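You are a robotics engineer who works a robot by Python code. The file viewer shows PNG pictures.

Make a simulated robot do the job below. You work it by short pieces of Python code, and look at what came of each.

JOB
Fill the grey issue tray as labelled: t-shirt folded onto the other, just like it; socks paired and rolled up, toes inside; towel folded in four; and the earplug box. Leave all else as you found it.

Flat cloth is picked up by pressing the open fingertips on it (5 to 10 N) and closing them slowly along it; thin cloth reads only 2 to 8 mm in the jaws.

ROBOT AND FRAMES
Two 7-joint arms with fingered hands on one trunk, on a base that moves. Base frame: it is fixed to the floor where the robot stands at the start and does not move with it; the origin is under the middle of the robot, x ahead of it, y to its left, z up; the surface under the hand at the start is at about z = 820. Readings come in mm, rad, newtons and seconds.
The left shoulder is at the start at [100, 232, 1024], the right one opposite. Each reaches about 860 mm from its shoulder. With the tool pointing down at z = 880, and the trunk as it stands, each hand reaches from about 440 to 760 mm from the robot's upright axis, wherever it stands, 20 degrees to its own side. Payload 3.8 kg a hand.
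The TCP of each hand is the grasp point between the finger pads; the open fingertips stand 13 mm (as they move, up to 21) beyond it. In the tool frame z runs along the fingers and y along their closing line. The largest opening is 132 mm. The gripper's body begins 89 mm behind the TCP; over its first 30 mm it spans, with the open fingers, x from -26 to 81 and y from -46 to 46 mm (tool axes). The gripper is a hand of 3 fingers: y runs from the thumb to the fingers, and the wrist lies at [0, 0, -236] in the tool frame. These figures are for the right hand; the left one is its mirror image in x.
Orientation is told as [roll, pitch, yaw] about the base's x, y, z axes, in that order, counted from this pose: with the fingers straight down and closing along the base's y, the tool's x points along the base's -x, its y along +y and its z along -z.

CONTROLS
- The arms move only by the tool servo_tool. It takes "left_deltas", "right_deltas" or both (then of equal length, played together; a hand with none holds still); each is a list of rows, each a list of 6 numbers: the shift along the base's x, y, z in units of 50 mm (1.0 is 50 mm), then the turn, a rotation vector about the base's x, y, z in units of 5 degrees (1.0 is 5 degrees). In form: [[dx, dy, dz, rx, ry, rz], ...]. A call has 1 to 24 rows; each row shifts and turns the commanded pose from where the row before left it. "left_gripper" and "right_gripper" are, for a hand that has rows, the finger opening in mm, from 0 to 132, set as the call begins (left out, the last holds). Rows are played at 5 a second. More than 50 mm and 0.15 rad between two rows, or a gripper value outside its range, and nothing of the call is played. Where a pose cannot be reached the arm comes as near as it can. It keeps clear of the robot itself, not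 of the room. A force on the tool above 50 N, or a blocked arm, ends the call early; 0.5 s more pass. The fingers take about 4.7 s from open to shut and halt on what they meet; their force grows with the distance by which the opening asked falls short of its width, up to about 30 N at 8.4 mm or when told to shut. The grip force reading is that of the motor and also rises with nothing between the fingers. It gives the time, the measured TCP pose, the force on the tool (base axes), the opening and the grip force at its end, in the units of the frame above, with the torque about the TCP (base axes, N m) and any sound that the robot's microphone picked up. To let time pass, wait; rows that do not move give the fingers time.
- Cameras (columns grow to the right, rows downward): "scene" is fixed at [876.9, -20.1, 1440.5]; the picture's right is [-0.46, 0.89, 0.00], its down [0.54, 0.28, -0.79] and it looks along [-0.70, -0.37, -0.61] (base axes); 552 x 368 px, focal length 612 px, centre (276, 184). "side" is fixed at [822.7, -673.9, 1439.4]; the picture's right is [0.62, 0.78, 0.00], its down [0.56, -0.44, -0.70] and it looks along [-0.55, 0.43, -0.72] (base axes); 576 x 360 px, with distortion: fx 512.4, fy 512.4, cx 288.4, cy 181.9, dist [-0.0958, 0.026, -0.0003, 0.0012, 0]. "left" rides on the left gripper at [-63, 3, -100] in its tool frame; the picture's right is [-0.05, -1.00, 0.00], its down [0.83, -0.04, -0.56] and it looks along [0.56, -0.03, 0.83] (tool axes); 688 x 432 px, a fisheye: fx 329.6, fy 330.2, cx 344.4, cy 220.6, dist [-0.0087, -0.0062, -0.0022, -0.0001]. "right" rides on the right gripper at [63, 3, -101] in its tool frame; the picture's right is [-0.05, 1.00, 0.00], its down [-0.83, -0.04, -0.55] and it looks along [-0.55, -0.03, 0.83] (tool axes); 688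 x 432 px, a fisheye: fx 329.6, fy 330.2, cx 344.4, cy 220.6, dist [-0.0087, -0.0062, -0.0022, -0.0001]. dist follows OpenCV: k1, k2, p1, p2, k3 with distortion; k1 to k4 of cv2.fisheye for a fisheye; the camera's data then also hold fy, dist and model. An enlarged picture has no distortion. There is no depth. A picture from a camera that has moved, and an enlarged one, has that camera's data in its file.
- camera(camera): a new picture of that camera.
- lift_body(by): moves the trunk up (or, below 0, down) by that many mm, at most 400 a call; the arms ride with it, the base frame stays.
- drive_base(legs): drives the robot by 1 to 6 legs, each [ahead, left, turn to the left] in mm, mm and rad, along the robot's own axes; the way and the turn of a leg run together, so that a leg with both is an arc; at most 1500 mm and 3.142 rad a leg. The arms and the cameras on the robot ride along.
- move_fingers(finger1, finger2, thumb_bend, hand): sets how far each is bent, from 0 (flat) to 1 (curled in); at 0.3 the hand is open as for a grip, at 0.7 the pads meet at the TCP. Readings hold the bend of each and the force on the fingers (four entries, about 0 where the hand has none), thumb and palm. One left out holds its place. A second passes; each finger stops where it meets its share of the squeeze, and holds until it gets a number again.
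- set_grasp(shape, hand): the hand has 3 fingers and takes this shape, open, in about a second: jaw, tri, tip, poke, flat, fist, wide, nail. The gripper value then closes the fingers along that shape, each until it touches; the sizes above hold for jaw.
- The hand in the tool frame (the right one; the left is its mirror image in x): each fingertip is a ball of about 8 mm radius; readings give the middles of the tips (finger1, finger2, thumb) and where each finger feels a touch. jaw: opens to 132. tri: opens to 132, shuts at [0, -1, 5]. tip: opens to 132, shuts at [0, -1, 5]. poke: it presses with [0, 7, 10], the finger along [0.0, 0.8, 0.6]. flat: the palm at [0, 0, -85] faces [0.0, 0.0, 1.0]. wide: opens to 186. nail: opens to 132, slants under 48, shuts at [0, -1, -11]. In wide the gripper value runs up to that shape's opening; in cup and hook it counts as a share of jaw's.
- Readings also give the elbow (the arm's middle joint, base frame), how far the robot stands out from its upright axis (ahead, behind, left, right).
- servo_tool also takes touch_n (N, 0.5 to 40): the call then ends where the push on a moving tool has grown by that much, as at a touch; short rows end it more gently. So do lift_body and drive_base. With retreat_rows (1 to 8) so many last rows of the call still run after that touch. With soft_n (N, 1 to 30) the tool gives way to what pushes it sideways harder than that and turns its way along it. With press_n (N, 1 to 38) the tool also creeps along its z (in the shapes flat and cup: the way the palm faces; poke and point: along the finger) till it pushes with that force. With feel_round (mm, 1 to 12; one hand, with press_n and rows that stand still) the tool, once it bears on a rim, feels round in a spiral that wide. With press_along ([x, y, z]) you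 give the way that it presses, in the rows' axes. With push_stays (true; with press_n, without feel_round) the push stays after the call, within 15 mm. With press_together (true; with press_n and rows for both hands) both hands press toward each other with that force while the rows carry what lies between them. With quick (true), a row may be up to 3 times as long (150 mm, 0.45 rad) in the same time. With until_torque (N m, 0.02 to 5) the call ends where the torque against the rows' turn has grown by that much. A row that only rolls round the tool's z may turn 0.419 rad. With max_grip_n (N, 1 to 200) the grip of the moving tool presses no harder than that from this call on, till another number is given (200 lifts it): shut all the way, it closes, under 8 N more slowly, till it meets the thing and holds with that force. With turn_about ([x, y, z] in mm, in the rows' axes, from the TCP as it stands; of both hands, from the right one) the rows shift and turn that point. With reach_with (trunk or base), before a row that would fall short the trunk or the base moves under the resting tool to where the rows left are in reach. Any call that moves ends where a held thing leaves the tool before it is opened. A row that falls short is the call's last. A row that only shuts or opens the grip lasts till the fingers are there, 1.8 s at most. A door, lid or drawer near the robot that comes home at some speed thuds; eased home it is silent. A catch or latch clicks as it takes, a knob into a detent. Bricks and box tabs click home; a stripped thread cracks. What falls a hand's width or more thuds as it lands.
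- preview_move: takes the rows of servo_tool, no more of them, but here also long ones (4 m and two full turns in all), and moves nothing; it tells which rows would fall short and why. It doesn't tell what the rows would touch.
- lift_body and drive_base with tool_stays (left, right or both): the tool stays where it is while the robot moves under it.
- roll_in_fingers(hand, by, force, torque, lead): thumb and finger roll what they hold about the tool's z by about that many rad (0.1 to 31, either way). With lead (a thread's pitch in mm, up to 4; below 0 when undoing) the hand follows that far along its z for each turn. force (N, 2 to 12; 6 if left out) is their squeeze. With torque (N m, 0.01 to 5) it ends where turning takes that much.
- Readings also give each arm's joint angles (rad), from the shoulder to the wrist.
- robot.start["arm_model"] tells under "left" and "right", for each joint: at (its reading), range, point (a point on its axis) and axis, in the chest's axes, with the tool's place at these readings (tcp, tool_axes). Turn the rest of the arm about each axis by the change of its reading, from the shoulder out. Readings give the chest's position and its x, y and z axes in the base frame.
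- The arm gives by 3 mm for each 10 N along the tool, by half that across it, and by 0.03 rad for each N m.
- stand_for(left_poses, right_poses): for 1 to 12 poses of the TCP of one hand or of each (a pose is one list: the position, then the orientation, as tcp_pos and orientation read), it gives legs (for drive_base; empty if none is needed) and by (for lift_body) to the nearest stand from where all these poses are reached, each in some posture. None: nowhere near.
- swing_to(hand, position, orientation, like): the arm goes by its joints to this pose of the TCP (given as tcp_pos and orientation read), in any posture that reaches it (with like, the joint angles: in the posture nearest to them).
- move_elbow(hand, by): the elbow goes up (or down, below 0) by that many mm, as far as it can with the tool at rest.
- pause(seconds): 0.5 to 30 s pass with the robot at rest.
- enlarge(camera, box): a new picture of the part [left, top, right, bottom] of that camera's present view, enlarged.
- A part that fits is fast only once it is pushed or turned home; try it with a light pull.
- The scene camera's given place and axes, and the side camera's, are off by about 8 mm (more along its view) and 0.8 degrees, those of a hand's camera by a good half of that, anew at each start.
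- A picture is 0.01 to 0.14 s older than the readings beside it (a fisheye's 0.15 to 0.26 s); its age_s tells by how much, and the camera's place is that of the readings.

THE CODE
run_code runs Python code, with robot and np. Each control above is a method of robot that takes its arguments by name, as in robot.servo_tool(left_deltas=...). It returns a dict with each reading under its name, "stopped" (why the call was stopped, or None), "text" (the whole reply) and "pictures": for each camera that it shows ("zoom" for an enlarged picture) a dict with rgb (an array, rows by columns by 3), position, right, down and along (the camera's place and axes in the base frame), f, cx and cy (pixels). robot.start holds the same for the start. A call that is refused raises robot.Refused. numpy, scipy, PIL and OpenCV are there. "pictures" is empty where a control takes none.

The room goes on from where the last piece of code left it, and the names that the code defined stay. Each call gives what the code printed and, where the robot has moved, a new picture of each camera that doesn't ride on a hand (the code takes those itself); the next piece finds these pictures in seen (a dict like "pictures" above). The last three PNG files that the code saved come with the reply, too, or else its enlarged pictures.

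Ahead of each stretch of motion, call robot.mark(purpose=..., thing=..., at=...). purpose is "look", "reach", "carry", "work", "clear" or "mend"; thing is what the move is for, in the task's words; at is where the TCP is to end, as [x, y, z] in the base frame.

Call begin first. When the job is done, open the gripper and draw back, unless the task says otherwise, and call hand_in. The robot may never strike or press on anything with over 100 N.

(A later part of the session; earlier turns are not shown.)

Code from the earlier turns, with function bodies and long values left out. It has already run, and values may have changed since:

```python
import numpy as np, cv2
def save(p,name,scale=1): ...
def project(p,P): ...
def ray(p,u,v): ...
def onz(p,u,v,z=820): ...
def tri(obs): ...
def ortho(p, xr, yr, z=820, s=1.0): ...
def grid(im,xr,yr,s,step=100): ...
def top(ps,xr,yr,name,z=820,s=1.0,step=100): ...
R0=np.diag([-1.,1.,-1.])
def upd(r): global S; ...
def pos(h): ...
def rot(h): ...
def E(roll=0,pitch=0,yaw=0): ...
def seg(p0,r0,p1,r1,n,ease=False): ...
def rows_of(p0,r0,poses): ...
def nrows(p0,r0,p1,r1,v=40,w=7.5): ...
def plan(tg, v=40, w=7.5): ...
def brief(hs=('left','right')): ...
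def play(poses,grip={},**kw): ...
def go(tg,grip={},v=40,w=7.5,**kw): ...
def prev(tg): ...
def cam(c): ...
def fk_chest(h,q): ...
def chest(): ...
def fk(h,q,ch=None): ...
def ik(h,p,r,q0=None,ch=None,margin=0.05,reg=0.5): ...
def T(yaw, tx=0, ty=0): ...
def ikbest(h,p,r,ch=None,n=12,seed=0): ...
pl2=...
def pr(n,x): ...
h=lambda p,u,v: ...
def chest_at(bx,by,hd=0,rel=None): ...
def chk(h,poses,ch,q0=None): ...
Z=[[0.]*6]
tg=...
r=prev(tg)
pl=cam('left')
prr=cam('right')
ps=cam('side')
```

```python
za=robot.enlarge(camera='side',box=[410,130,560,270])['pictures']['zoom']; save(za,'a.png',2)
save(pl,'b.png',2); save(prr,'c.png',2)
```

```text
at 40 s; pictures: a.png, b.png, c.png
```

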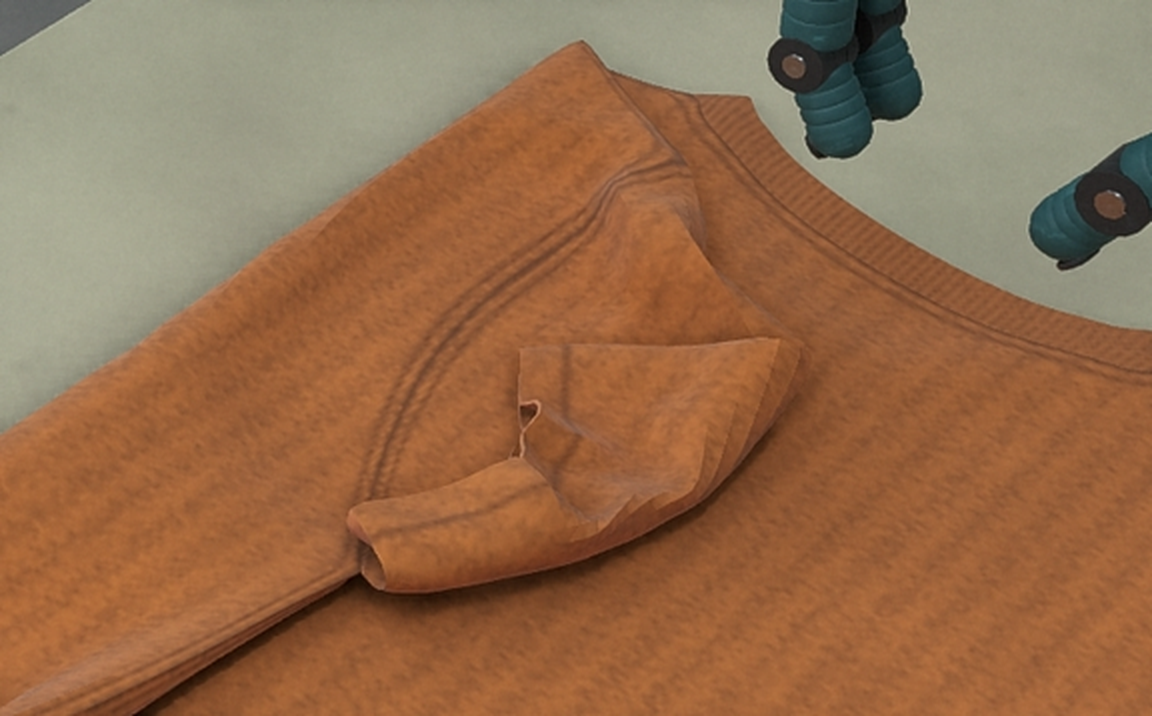

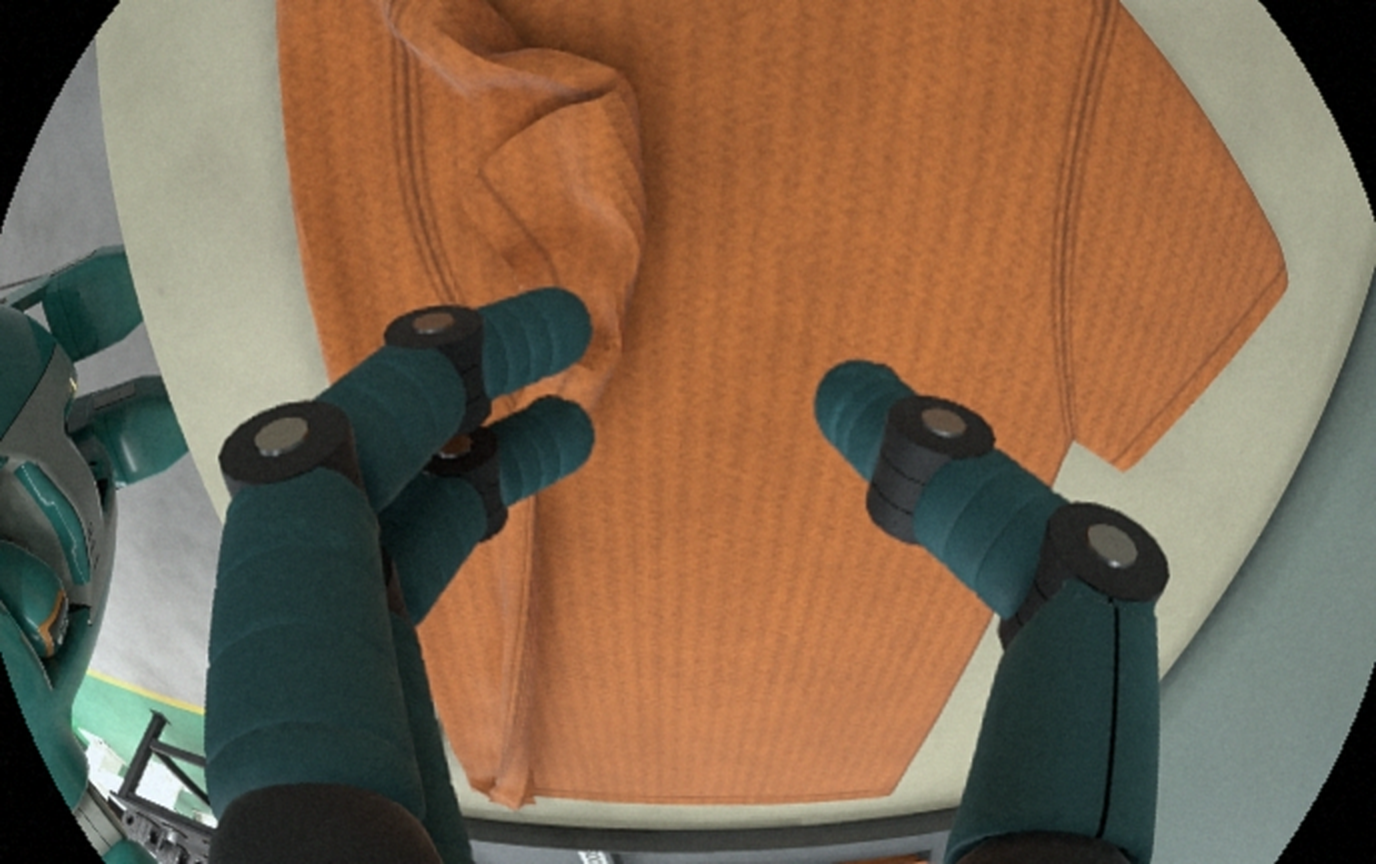

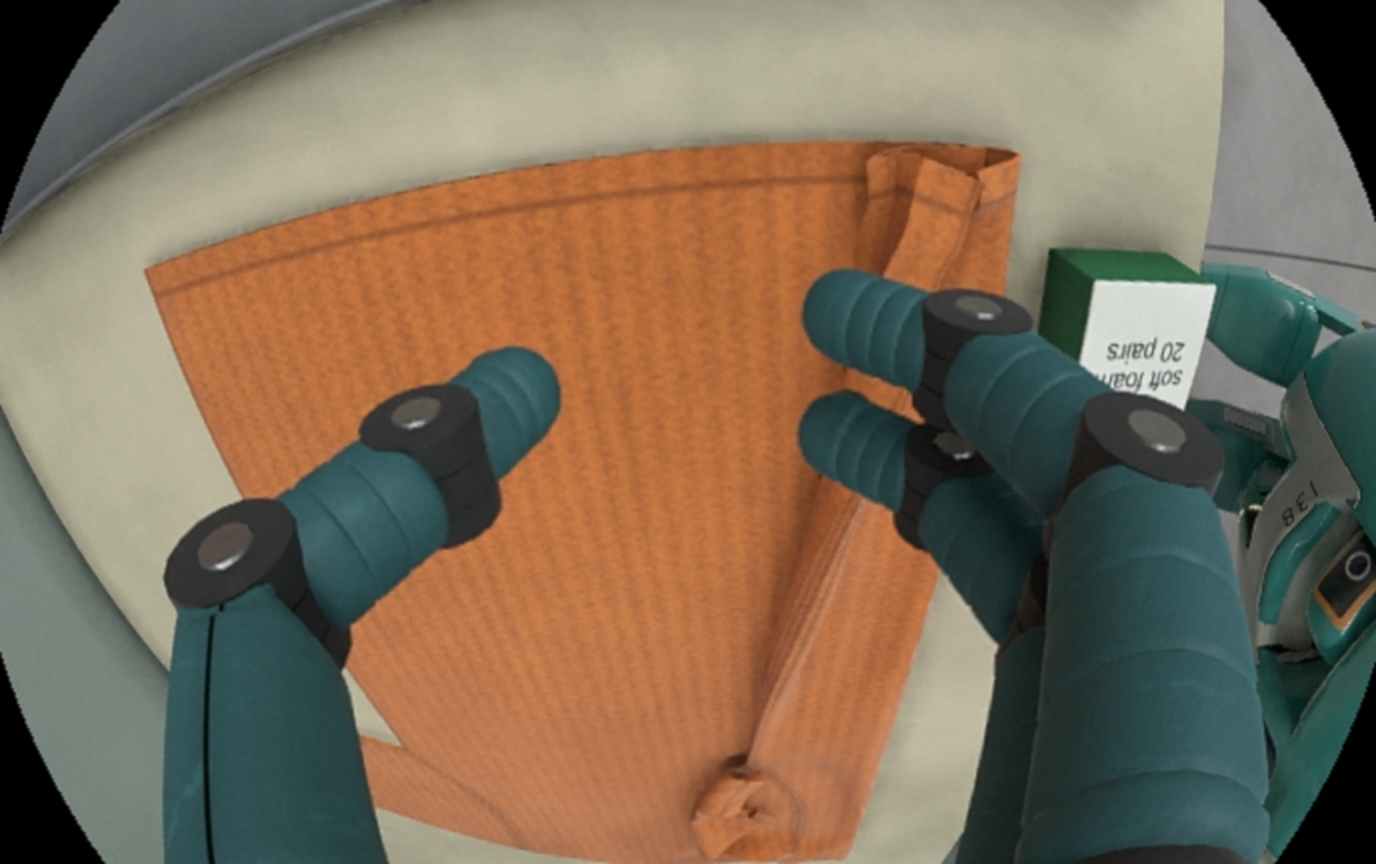

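```python
pr('sleeve tip',tri([h(pl,483,175),h(za,520,350)]))
pr('fold corner',tri([h(pl,612,92),h(za,778,338)]))
pr('armpit',tri([h(pl,533,497),h(za,358,573)]))
pr('shoulder seam',tri([h(pl,392,15),h(za,668,165)]))
zb=robot.enlarge(camera='scene',box=[0,240,90,320])['pictures']['zoom']; save(zb,'a.png',2)
zc=robot.enlarge(camera='right',box=[400,50,540,170])['pictures']['zoom']; save(zc,'b.png',2)
```

```text
sleeve tip [568. -89. 816.] [7. 7.]
fold corner [627. -53. 851.] [5. 5.]
armpit [ 598. -227.  849.] [2.3 2.3]
shoulder seam [555. -19. 856.] [0.1 0.1]
at 40 s; pictures: a.png, b.png
```

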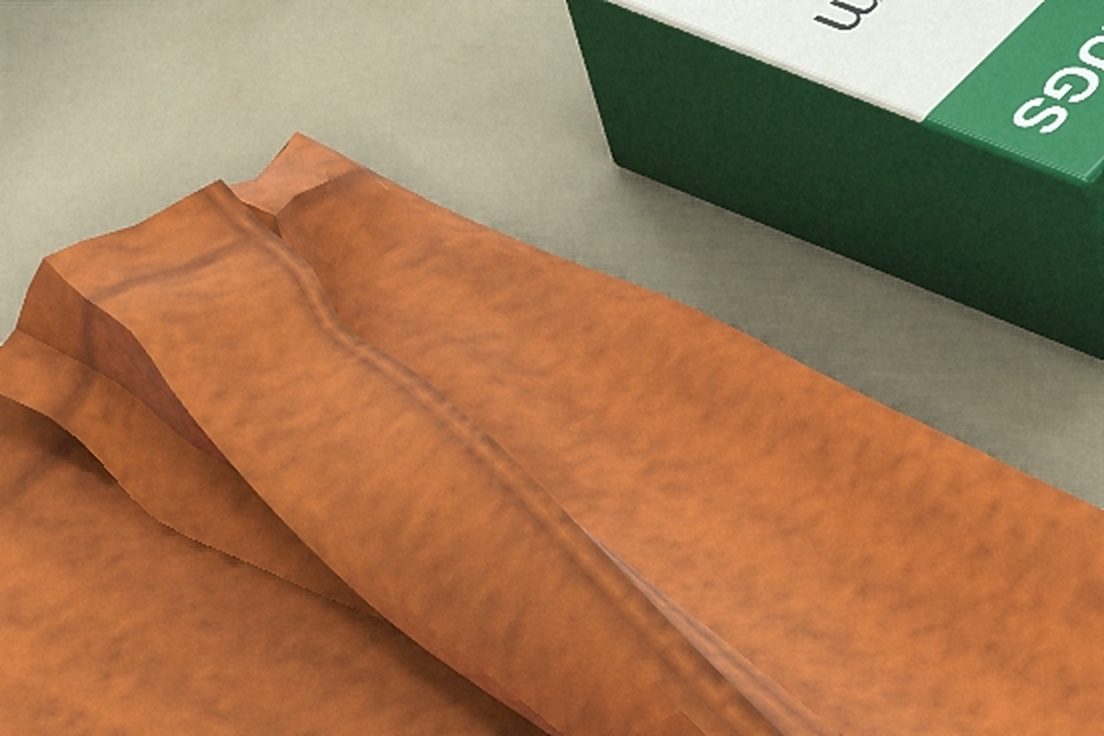

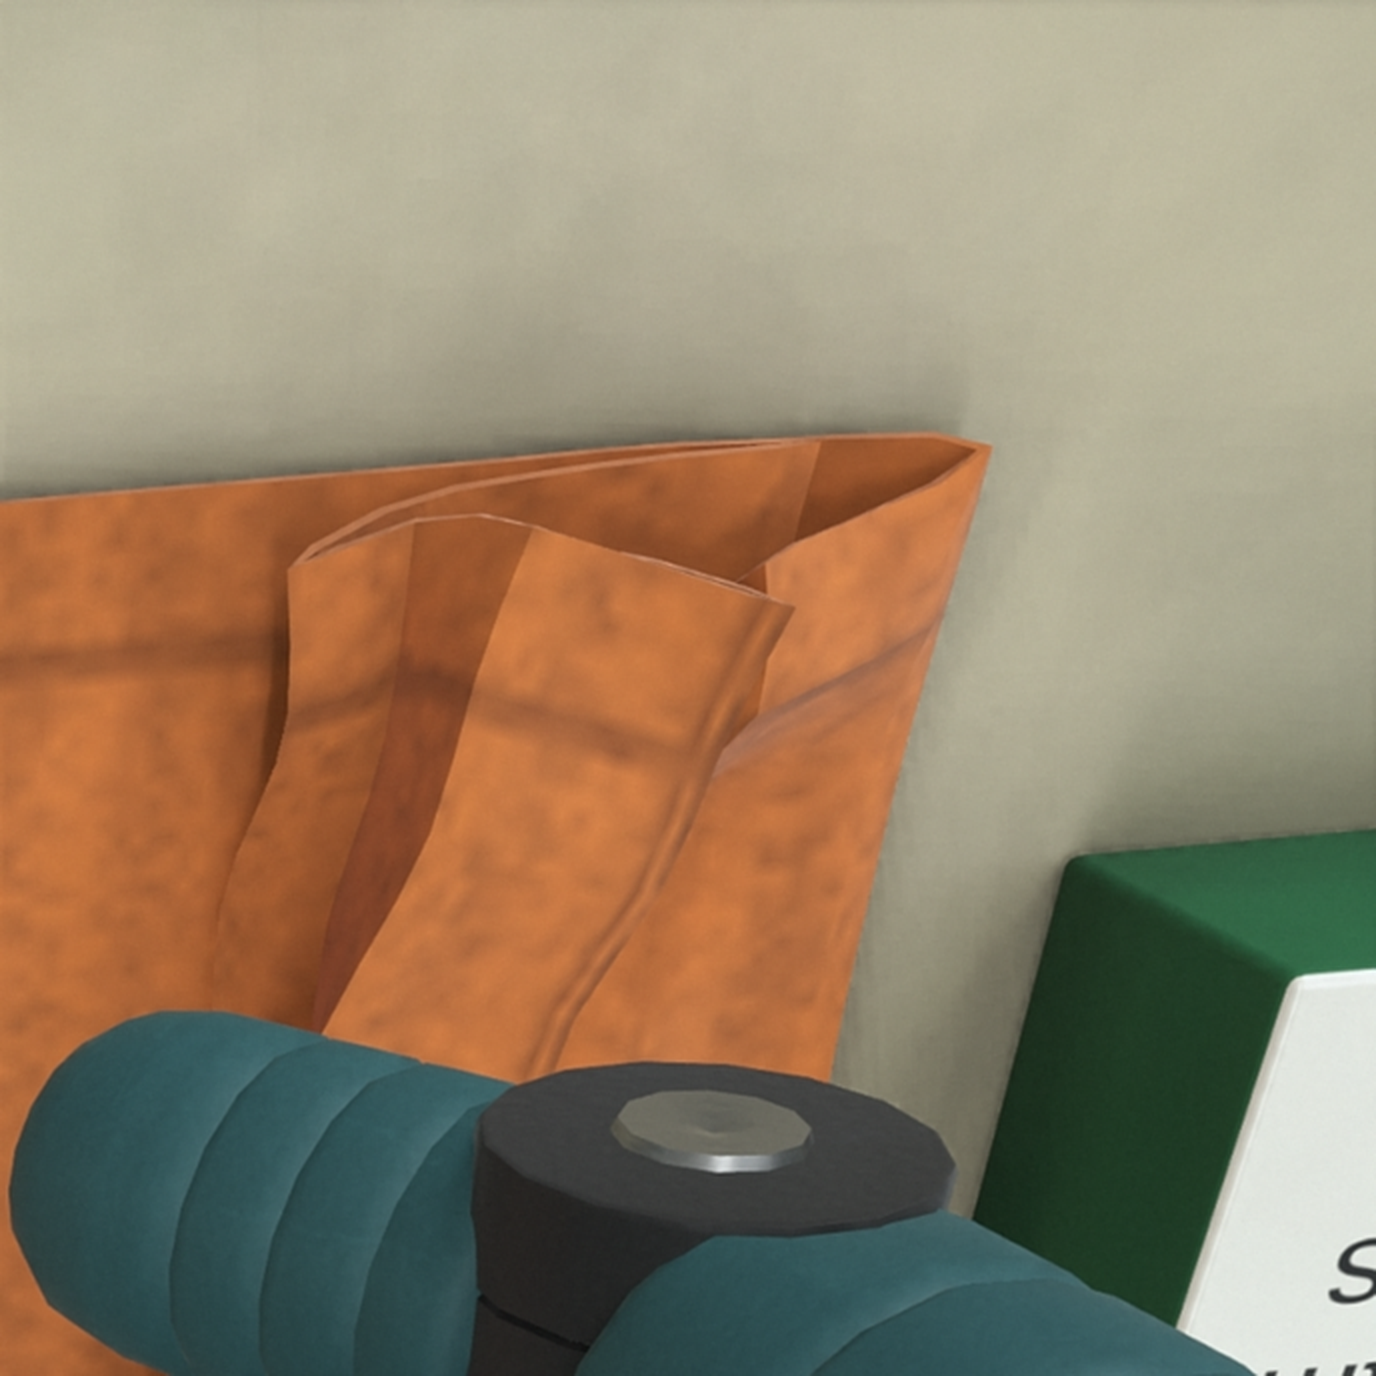

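```python
def tcp_for(tipw,r,tip_tool):
    return np.array(tipw,float)-r.as_matrix()@R0@np.array(tip_tool,float)
FT=[0,27,5]
rl=T(75,22,-6); rr=T(112,20,8)
tg={'left':[(tcp_for([553,-116,870],rl,FT),rl),(tcp_for([555,-117,833],rl,FT),rl),(tcp_for([715,-165,833],rl,FT),rl),(tcp_for([725,-165,880],rl,FT),rl)],
    'right':[(tcp_for([492,-611,877],rr,FT),rr),(tcp_for([492,-611,839],rr,FT),rr),(tcp_for([610,-606,837],rr,FT),rr),(tcp_for([630,-606,884],rr,FT),rr)]}
r=prev(tg)
if 'fall short' not in r['text']:
    robot.mark(purpose='work',thing='t-shirt (smooth sleeve and hem)',at=[float(x) for x in tg['left'][-1][0]])
    go(tg,v=[35,15,16,25]); brief()
    pl=cam('left'); prr=cam('right'); ps=cam('side')
    save(pl,'a.png',1.5); save(prr,'b.png',1.5)
    top([ps],(300,900),(-700,200),'c.png',s=1.4,z=825,step=50)
```

```text
every row is in reach
left fingertips at the last pose, as now bent (base frame): [[727.0, -153.0, 879.0], [722.0, -177.0, 879.0], [775.0, -179.0, 903.0]]
right fingertips at the last pose, as now bent (base frame): [[635.0, -618.0, 883.0], [626.0, -595.0, 883.0], [679.0, -587.0, 906.0]]
left [ 747.5 -172.1  894.9] [-23.    0.   74.9] F [0.2, 0.2, 0.3] open 41.6 grip 0.0 ff [0.1, 0.1, 0.0, 0.0, 0.1, 0.0] q [2.224, 0.881, -1.445, 0.946, -1.497, 1.267, 0.304] elb [391.0, -16.9, 1083.1]
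right [ 651.6 -597.1  898.9] [-22.   0. 112.] F [0.3, 0.5, 0.3] open 41.3 grip 0.0 ff [0.0, 0.0, 0.1, 0.0, 0.0, 0.0] q [2.199, 1.328, -1.456, 1.508, -1.44, 1.246, 0.304] elb [319.1, -791.9, 1098.9]
t 44.5 stopped None base [-10.7, -347.0, 0.007] chest [41.6, -344.7, 1012.8] [-311.0, 170.0]
at 44 s; pictures: scene, side, a.png, b.png, c.png
```

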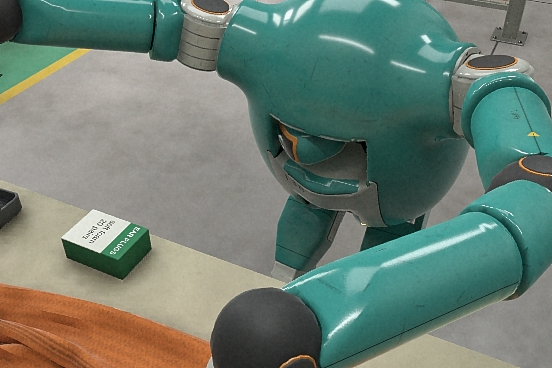

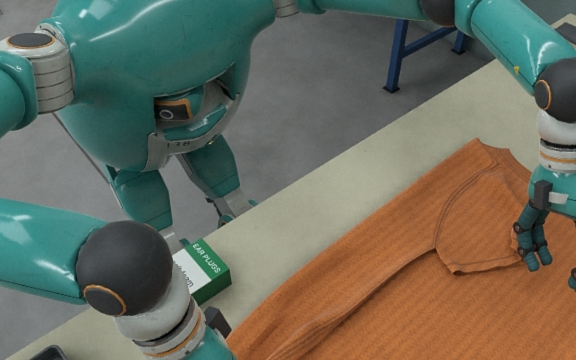

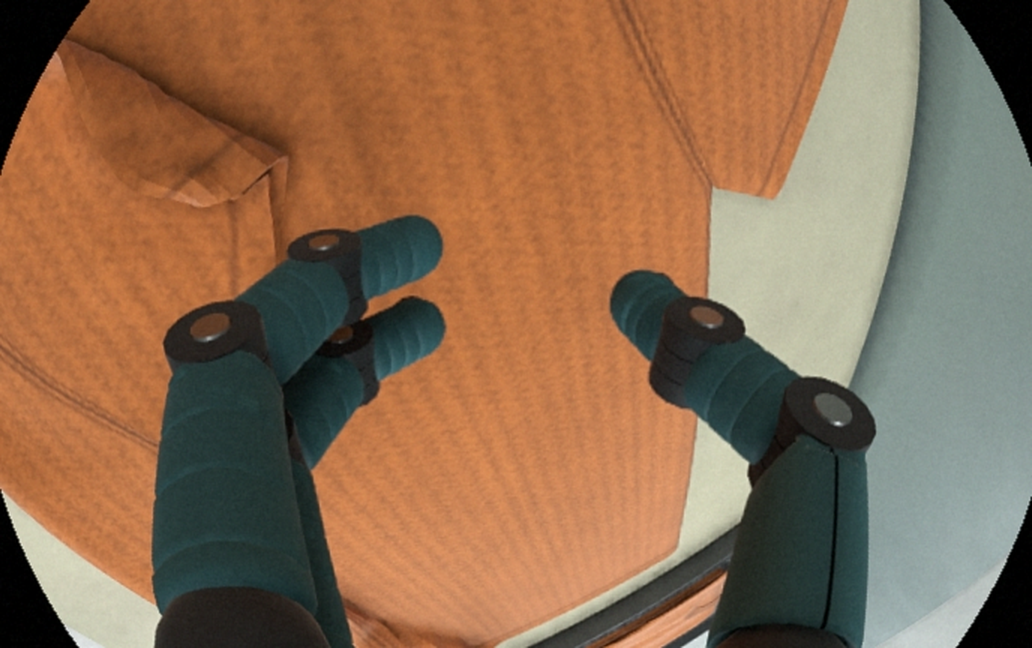

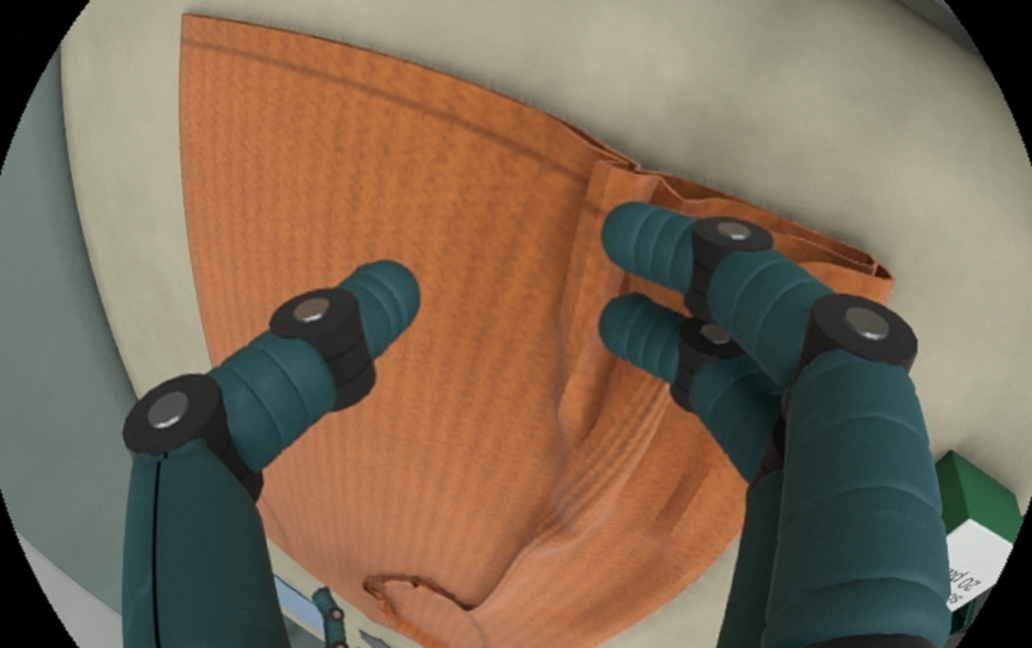

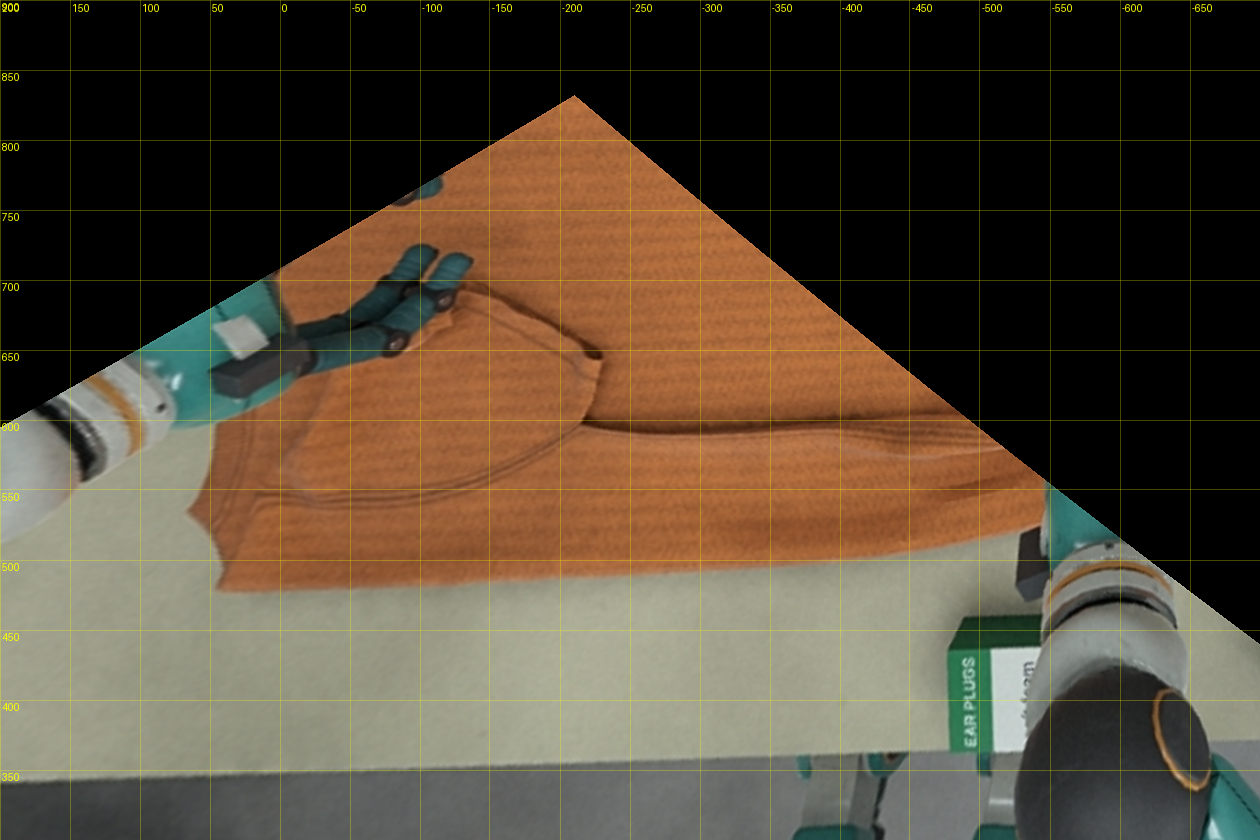

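```python
zc=robot.enlarge(camera='right',box=[350,60,640,300])['pictures']['zoom']; save(zc,'b.png',2)
zb=robot.enlarge(camera='scene',box=[0,260,170,368])['pictures']['zoom']; save(zb,'a.png',2)
top([prr],(440,920),(-700,-250),'c.png',s=2.4,z=825,step=50)
```

```text
at 44 s; pictures: b.png, a.png, c.png
```

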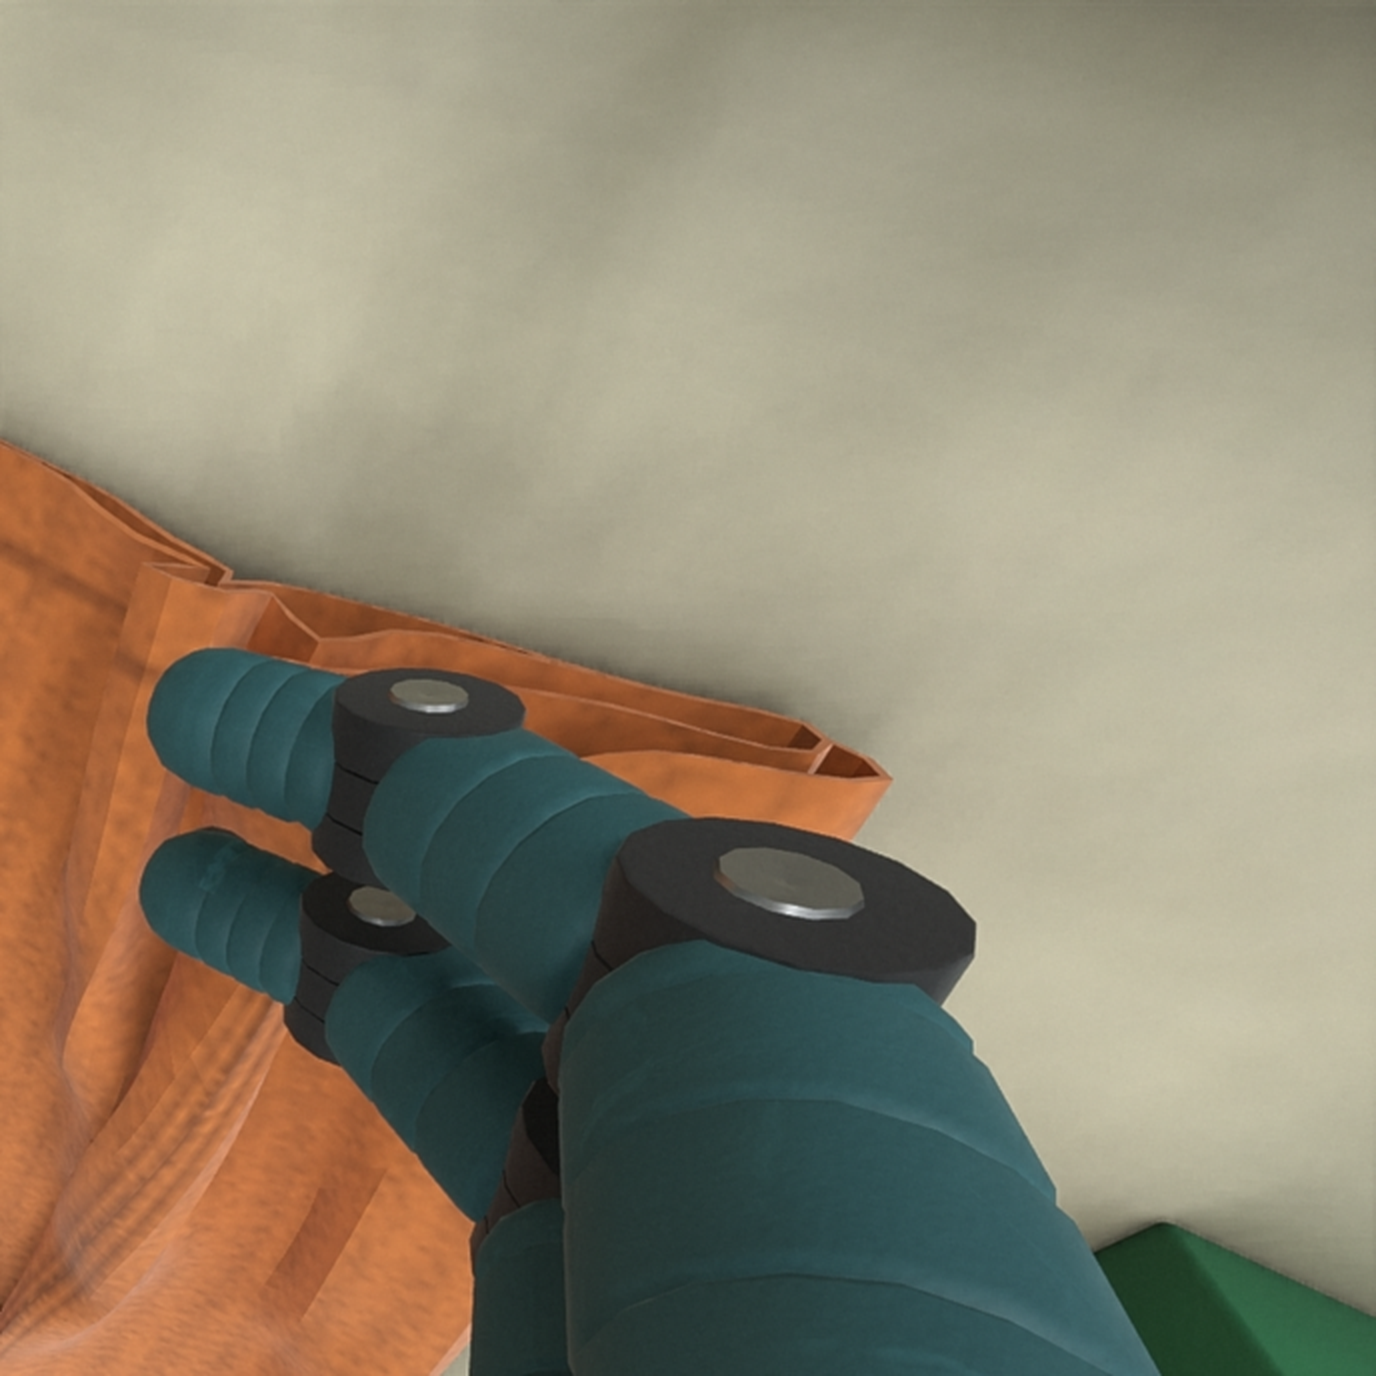

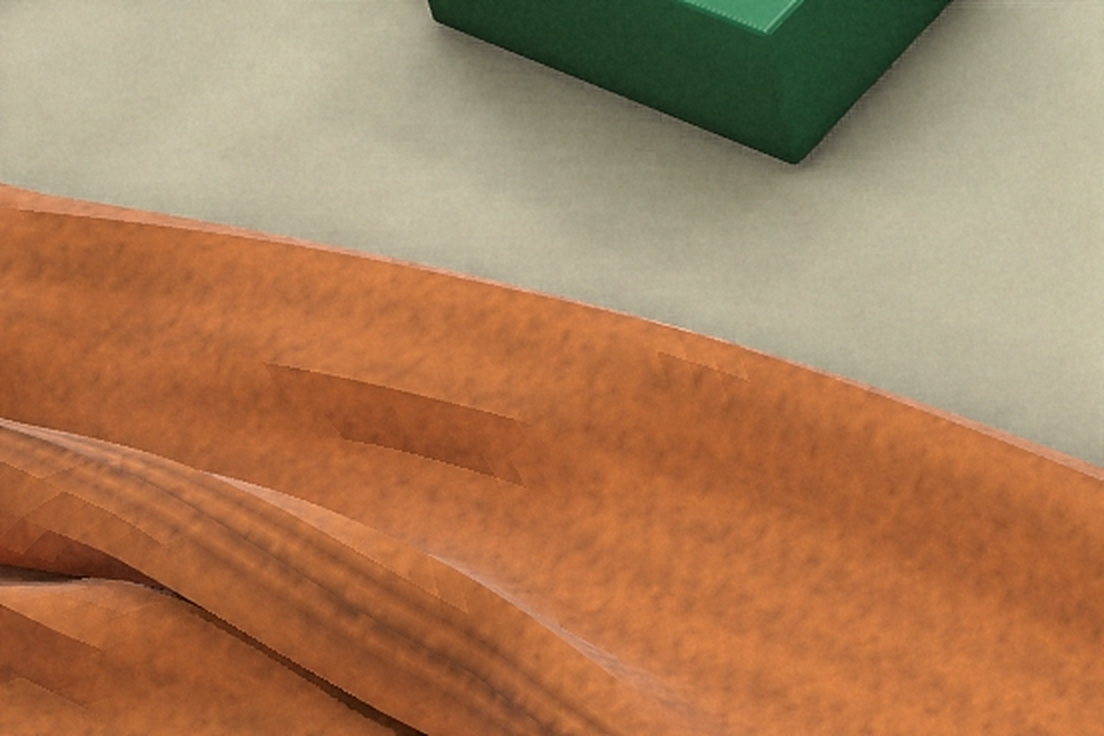

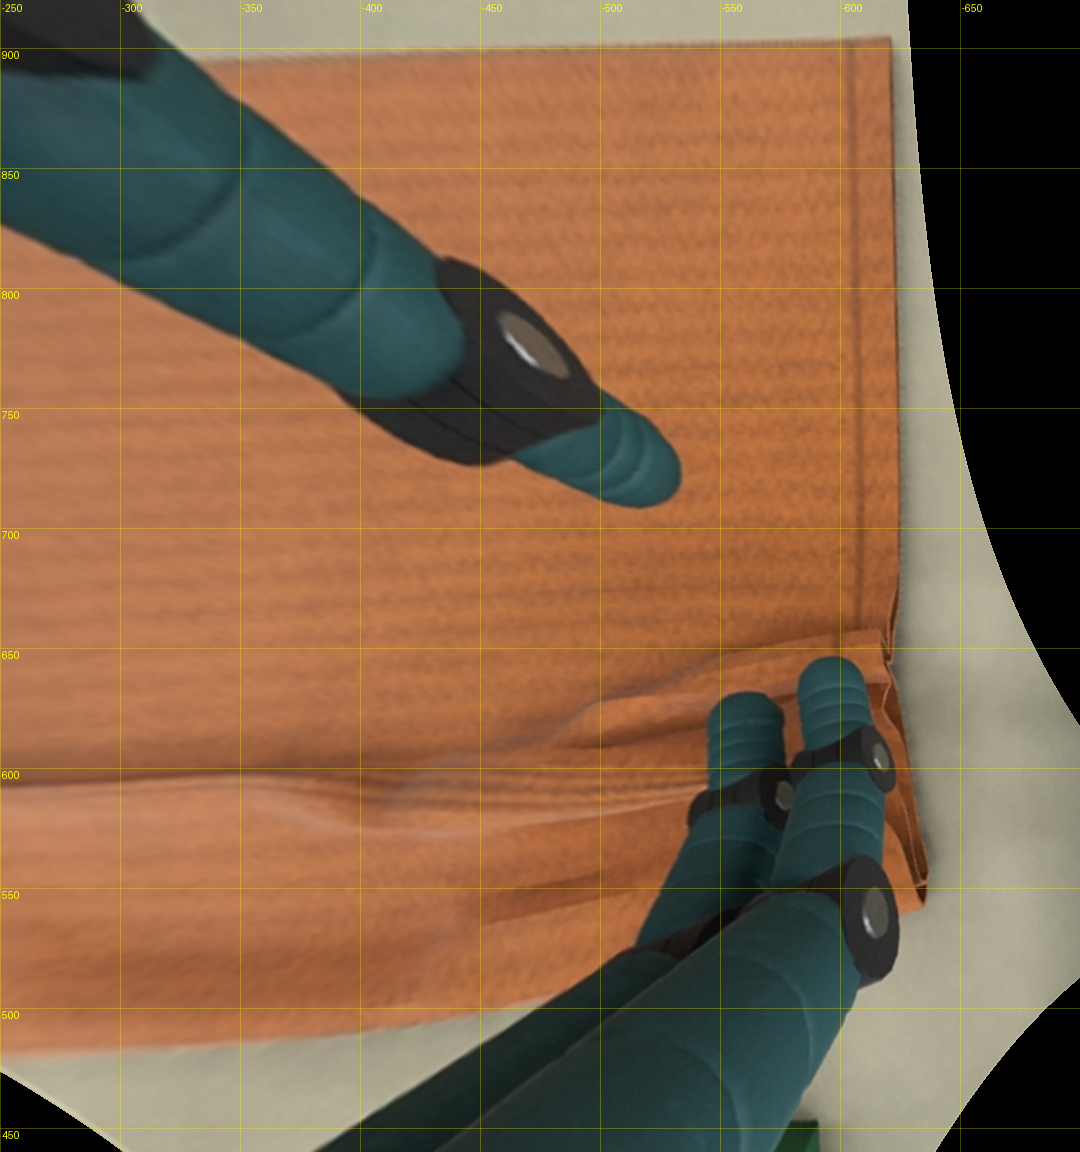

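```python
robot.mark(purpose='mend',thing='t-shirt hem corner',at=[float(x) for x in tcp_for([512,-612,832],rr,FT)])
go({'right':[(tcp_for([560,-612,875],rr,FT),rr),(tcp_for([558,-612,838],rr,FT),rr)]},v=[30,15])
upd(robot.servo_tool(right_deltas=Z*4,press_n=3,press_along=[0,0,-1])); brief(['right'])
upd(robot.servo_tool(right_deltas=[[-46/6/50,0,0,0,0,0]]*6,press_n=3,press_along=[0,0,-1])); brief(['right'])
p=pos('right')
go({'right':[(p+[0,0,30],rr),([620,-620,950],T(100,8,0))]},v=[15,35]); brief(['right'])
prr=cam('right'); save(prr,'a.png',2)
top([prr],(440,920),(-700,-250),'c.png',s=2.4,z=824,step=50)
```

```text
right [ 579.6 -603.5  849.8] [-21.5   0.2 111.9] F [0.2, 0.4, 0.6] open 40.7 grip 0.2 ff [0.0, 0.1, 0.0, 0.0, 0.0, 0.0] q [2.143, 1.51, -1.508, 1.869, -1.529, 1.136, 0.483] elb [275.9, -833.2, 1092.9]
t 47.4 stopped None base [-10.7, -347.0, 0.007] chest [41.8, -344.8, 1012.2] [-311.0, 170.0]
right [ 534.1 -603.4  847.2] [-21.6   0.2 111.9] F [1.0, 0.7, 2.3] open 40.5 grip 0.0 ff [0.0, 0.0, 0.1, 0.0, 0.0, 0.1] q [2.129, 1.613, -1.491, 2.058, -1.566, 1.136, 0.579] elb [247.9, -849.8, 1095.1]
t 49.1 stopped None base [-10.7, -347.0, 0.007] chest [41.7, -344.7, 1012.3] [-311.0, 170.0]
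right [ 619.4 -619.8  949.9] [ -7.5   1.1 100.3] F [0.0, 0.0, 0.1] open 40.3 grip 0.0 ff [0.0, 0.0, 0.0, 0.0, 0.0, 0.0] q [2.339, 1.241, -1.47, 1.318, -1.358, 1.632, 0.419] elb [333.0, -764.0, 1125.0]
t 50.9 stopped None base [-10.7, -346.9, 0.007] chest [41.9, -344.9, 1011.7] [-311.0, 170.0]
at 51 s; pictures: scene, side, a.png, c.png
```

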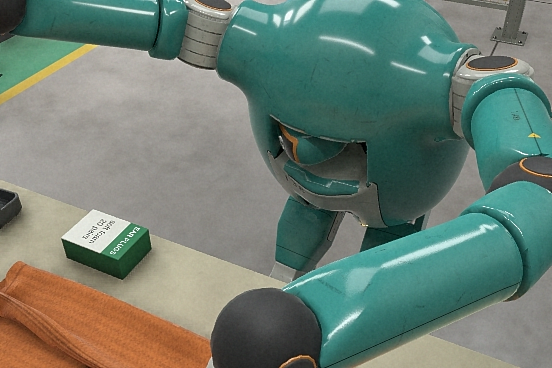

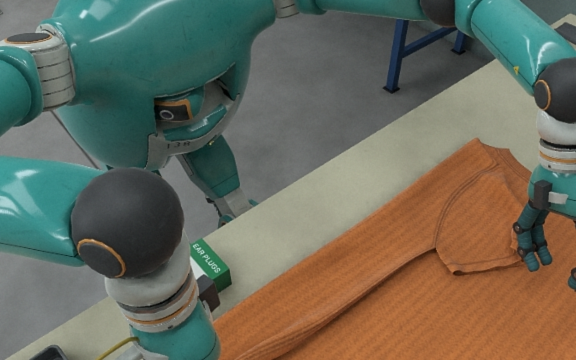

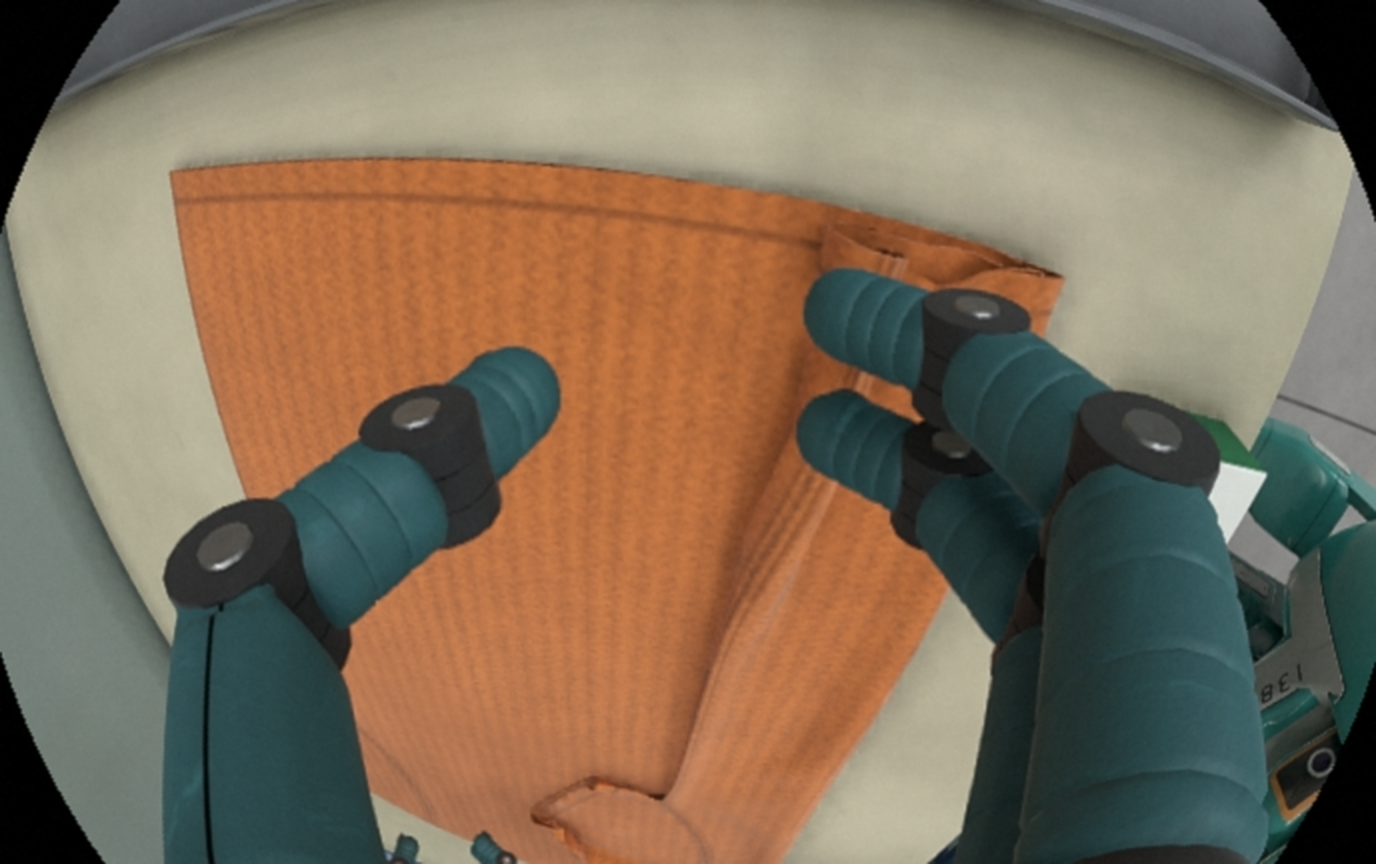

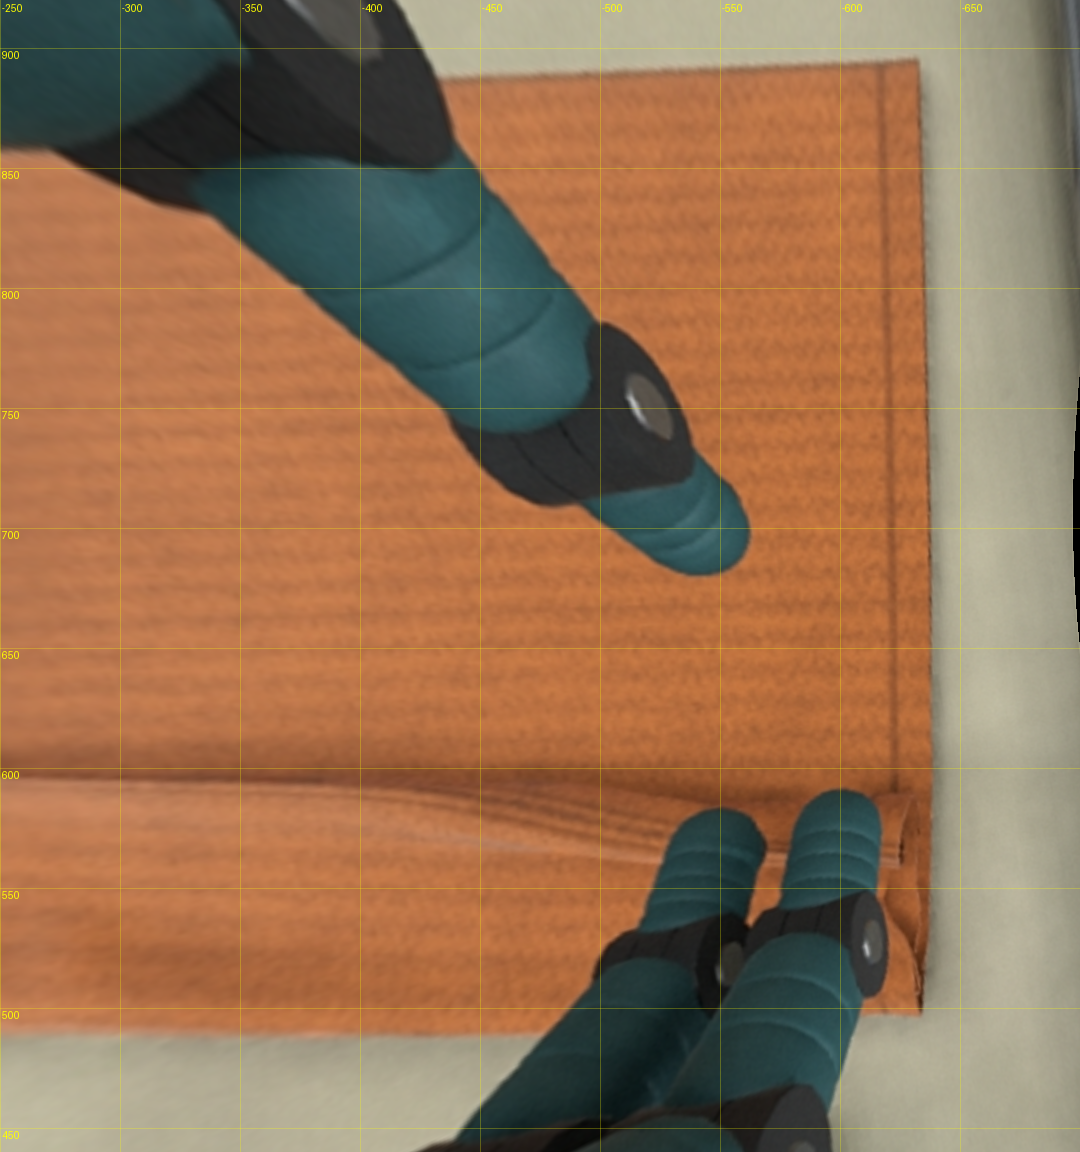

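```python
for u,v in [(100,430),(135,470),(140,540),(150,575),(170,610),(180,680)]:
    o,d=ray(pl2,u/2,v/2); X=o+d*(-279-o[1])/d[1]; print(u,v,np.round(X-[121.6,0,0]))
for bx,by,hd in[(170,-340,0),(170,-340,-12),(170,-300,-12),(170,-300,-15)]:
    ch=chest_at(bx,by,hd); print(bx,by,hd)
    chk('left',[([945,-135,833],T(-30)),([945,-135,833],T(-30,6,4)),([760,-135,1000],T(-20,30)),([575,-140,850],T(-20,65))],ch)
    chk('right',[([878,-600,835],T(180)),([778,-600,930],T(180,30)),([680,-610,850],T(180,65))],ch)
```

```text
100 430 [-351. -279.  329.]
135 470 [-144. -279.  479.]
140 540 [  -9. -279.  656.]
150 575 [  51. -279.  721.]
170 610 [ 113. -279.  775.]
180 680 [ 175. -279.  866.]
170 -340 0
left [ 945 -135  833] [ 2.18  0.53 -1.49  0.19 -1.41  1.5  -1.95] 22.5 0.133 elbow [ 593. -120. 1043.]
left [ 945 -135  833] [ 2.19  0.5  -1.53  0.19 -1.45  1.46 -1.93] 12.6 0.074 elbow [ 593. -129. 1042.]
left [ 760 -135 1000] [ 2.38  1.37 -1.32  1.88 -1.61  1.5  -0.86] 0.0 0.0 elbow [ 482.  109. 1137.]
left [ 575 -140  850] [ 2.92 -0.28 -2.52  2.46 -1.91  1.41  1.56] 69.1 0.396 elbow [ 429. -365. 1142.]
right [ 878 -600  835] [ 2.15  0.8  -1.48  0.59 -1.4   1.61 -1.31] 0.0 0.0 elbow [ 583. -649. 1055.]
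right [ 778 -600  930] [ 2.17  1.48 -1.31  1.91 -1.71  1.35 -0.6 ] 0.0 0.0 elbow [ 462. -821. 1101.]
right [ 680 -610  850] [ 0.59  1.16 -0.    2.46 -2.7   1.23 -0.62] 35.1 0.093 elbow [ 330. -862.  856.]
170 -340 -12
left [ 945 -135  833] [ 2.13  0.77 -1.49  0.19 -1.4   1.62 -1.99] 2.9 0.017 elbow [ 640. -134. 1044.]
left [ 945 -135  833] [ 2.12  0.97 -1.51  0.67 -1.47  1.51 -1.72] 0.0 0.0 elbow [ 632.  -71. 1057.]
left [ 760 -135 1000] [ 2.34  1.7  -1.28  2.05 -1.58  1.57 -0.83] 0.0 0.0 elbow [ 498.  115. 1123.]
left [ 575 -140  850] [-1.01  2.52  1.57  2.46 -2.18  1.95  0.16] 92.9 0.477 elbow [ 566.   21. 1074.]
right [ 878 -600  835] [ 2.22  0.38 -1.41  0.19 -1.48  1.55 -1.49] 15.6 0.092 elbow [ 543. -594. 1045.]
right [ 778 -600  930] [ 2.13  1.11 -1.18  1.69 -1.78  1.41 -0.69] 0.0 0.0 elbow [ 452. -807. 1078.]
right [ 680 -610  850] [ 1.13  1.17 -0.6   2.46 -2.81  1.34 -0.41] 2.8 0.034 elbow [ 333. -872.  893.]
170 -300 -12
left [ 945 -135  833] [ 2.14  0.71 -1.5   0.19 -1.4   1.62 -1.93] 3.5 0.021 elbow [ 639. -114. 1044.]
left [ 945 -135  833] [ 2.14  0.89 -1.52  0.63 -1.46  1.52 -1.67] 0.0 0.0 elbow [ 637.  -57. 1057.]
left [ 760 -135 1000] [ 2.37  1.59 -1.3   2.04 -1.6   1.59 -0.73] 0.0 0.0 elbow [ 524.  130. 1130.]
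left [ 575 -140  850] [ 2.92 -0.35 -2.47  2.46 -1.65  1.34  1.62] 71.0 0.417 elbow [ 402. -389. 1128.]
right [ 878 -600  835] [ 2.2   0.44 -1.37  0.19 -1.52  1.55 -1.55] 16.4 0.097 elbow [ 542. -574. 1045.]
right [ 778 -600  930] [ 2.05  1.18 -1.1   1.68 -1.78  1.41 -0.79] 0.0 0.0 elbow [ 436. -786. 1066.]
right [ 680 -610  850] [ 0.92  1.18 -0.39  2.44 -2.81  1.23 -0.52] 0.0 0.0 elbow [ 291. -840.  875.]
170 -300 -15
left [ 945 -135  833] [ 2.11  0.86 -1.43  0.38 -1.44  1.63 -1.84] 0.0 0.0 elbow [ 650.  -90. 1048.]
left [ 945 -135  833] [ 2.1   1.02 -1.46  0.77 -1.51  1.53 -1.61] 0.0 0.0 elbow [ 643.  -39. 1056.]
left [ 760 -135 1000] [ 2.31  1.67 -1.23  2.08 -1.59  1.62 -0.73] 0.0 0.0 elbow [ 530.  130. 1123.]
left [ 575 -140  850] [ 2.79 -0.35 -2.5   2.46 -1.6   1.44  1.7 ] 74.1 0.438 elbow [ 419. -403. 1101.]
right [ 878 -600  835] [ 2.21  0.38 -1.39  0.19 -1.5   1.51 -1.54] 21.8 0.129 elbow [ 529. -575. 1044.]
right [ 778 -600  930] [ 2.08  1.09 -1.12  1.62 -1.78  1.41 -0.81] 0.0 0.0 elbow [ 431. -780. 1066.]
right [ 680 -610  850] [ 1.03  1.15 -0.49  2.4  -2.81  1.22 -0.52] 0.0 0.0 elbow [ 289. -839.  876.]
at 51 s; pictures: none, as the robot has not moved
```

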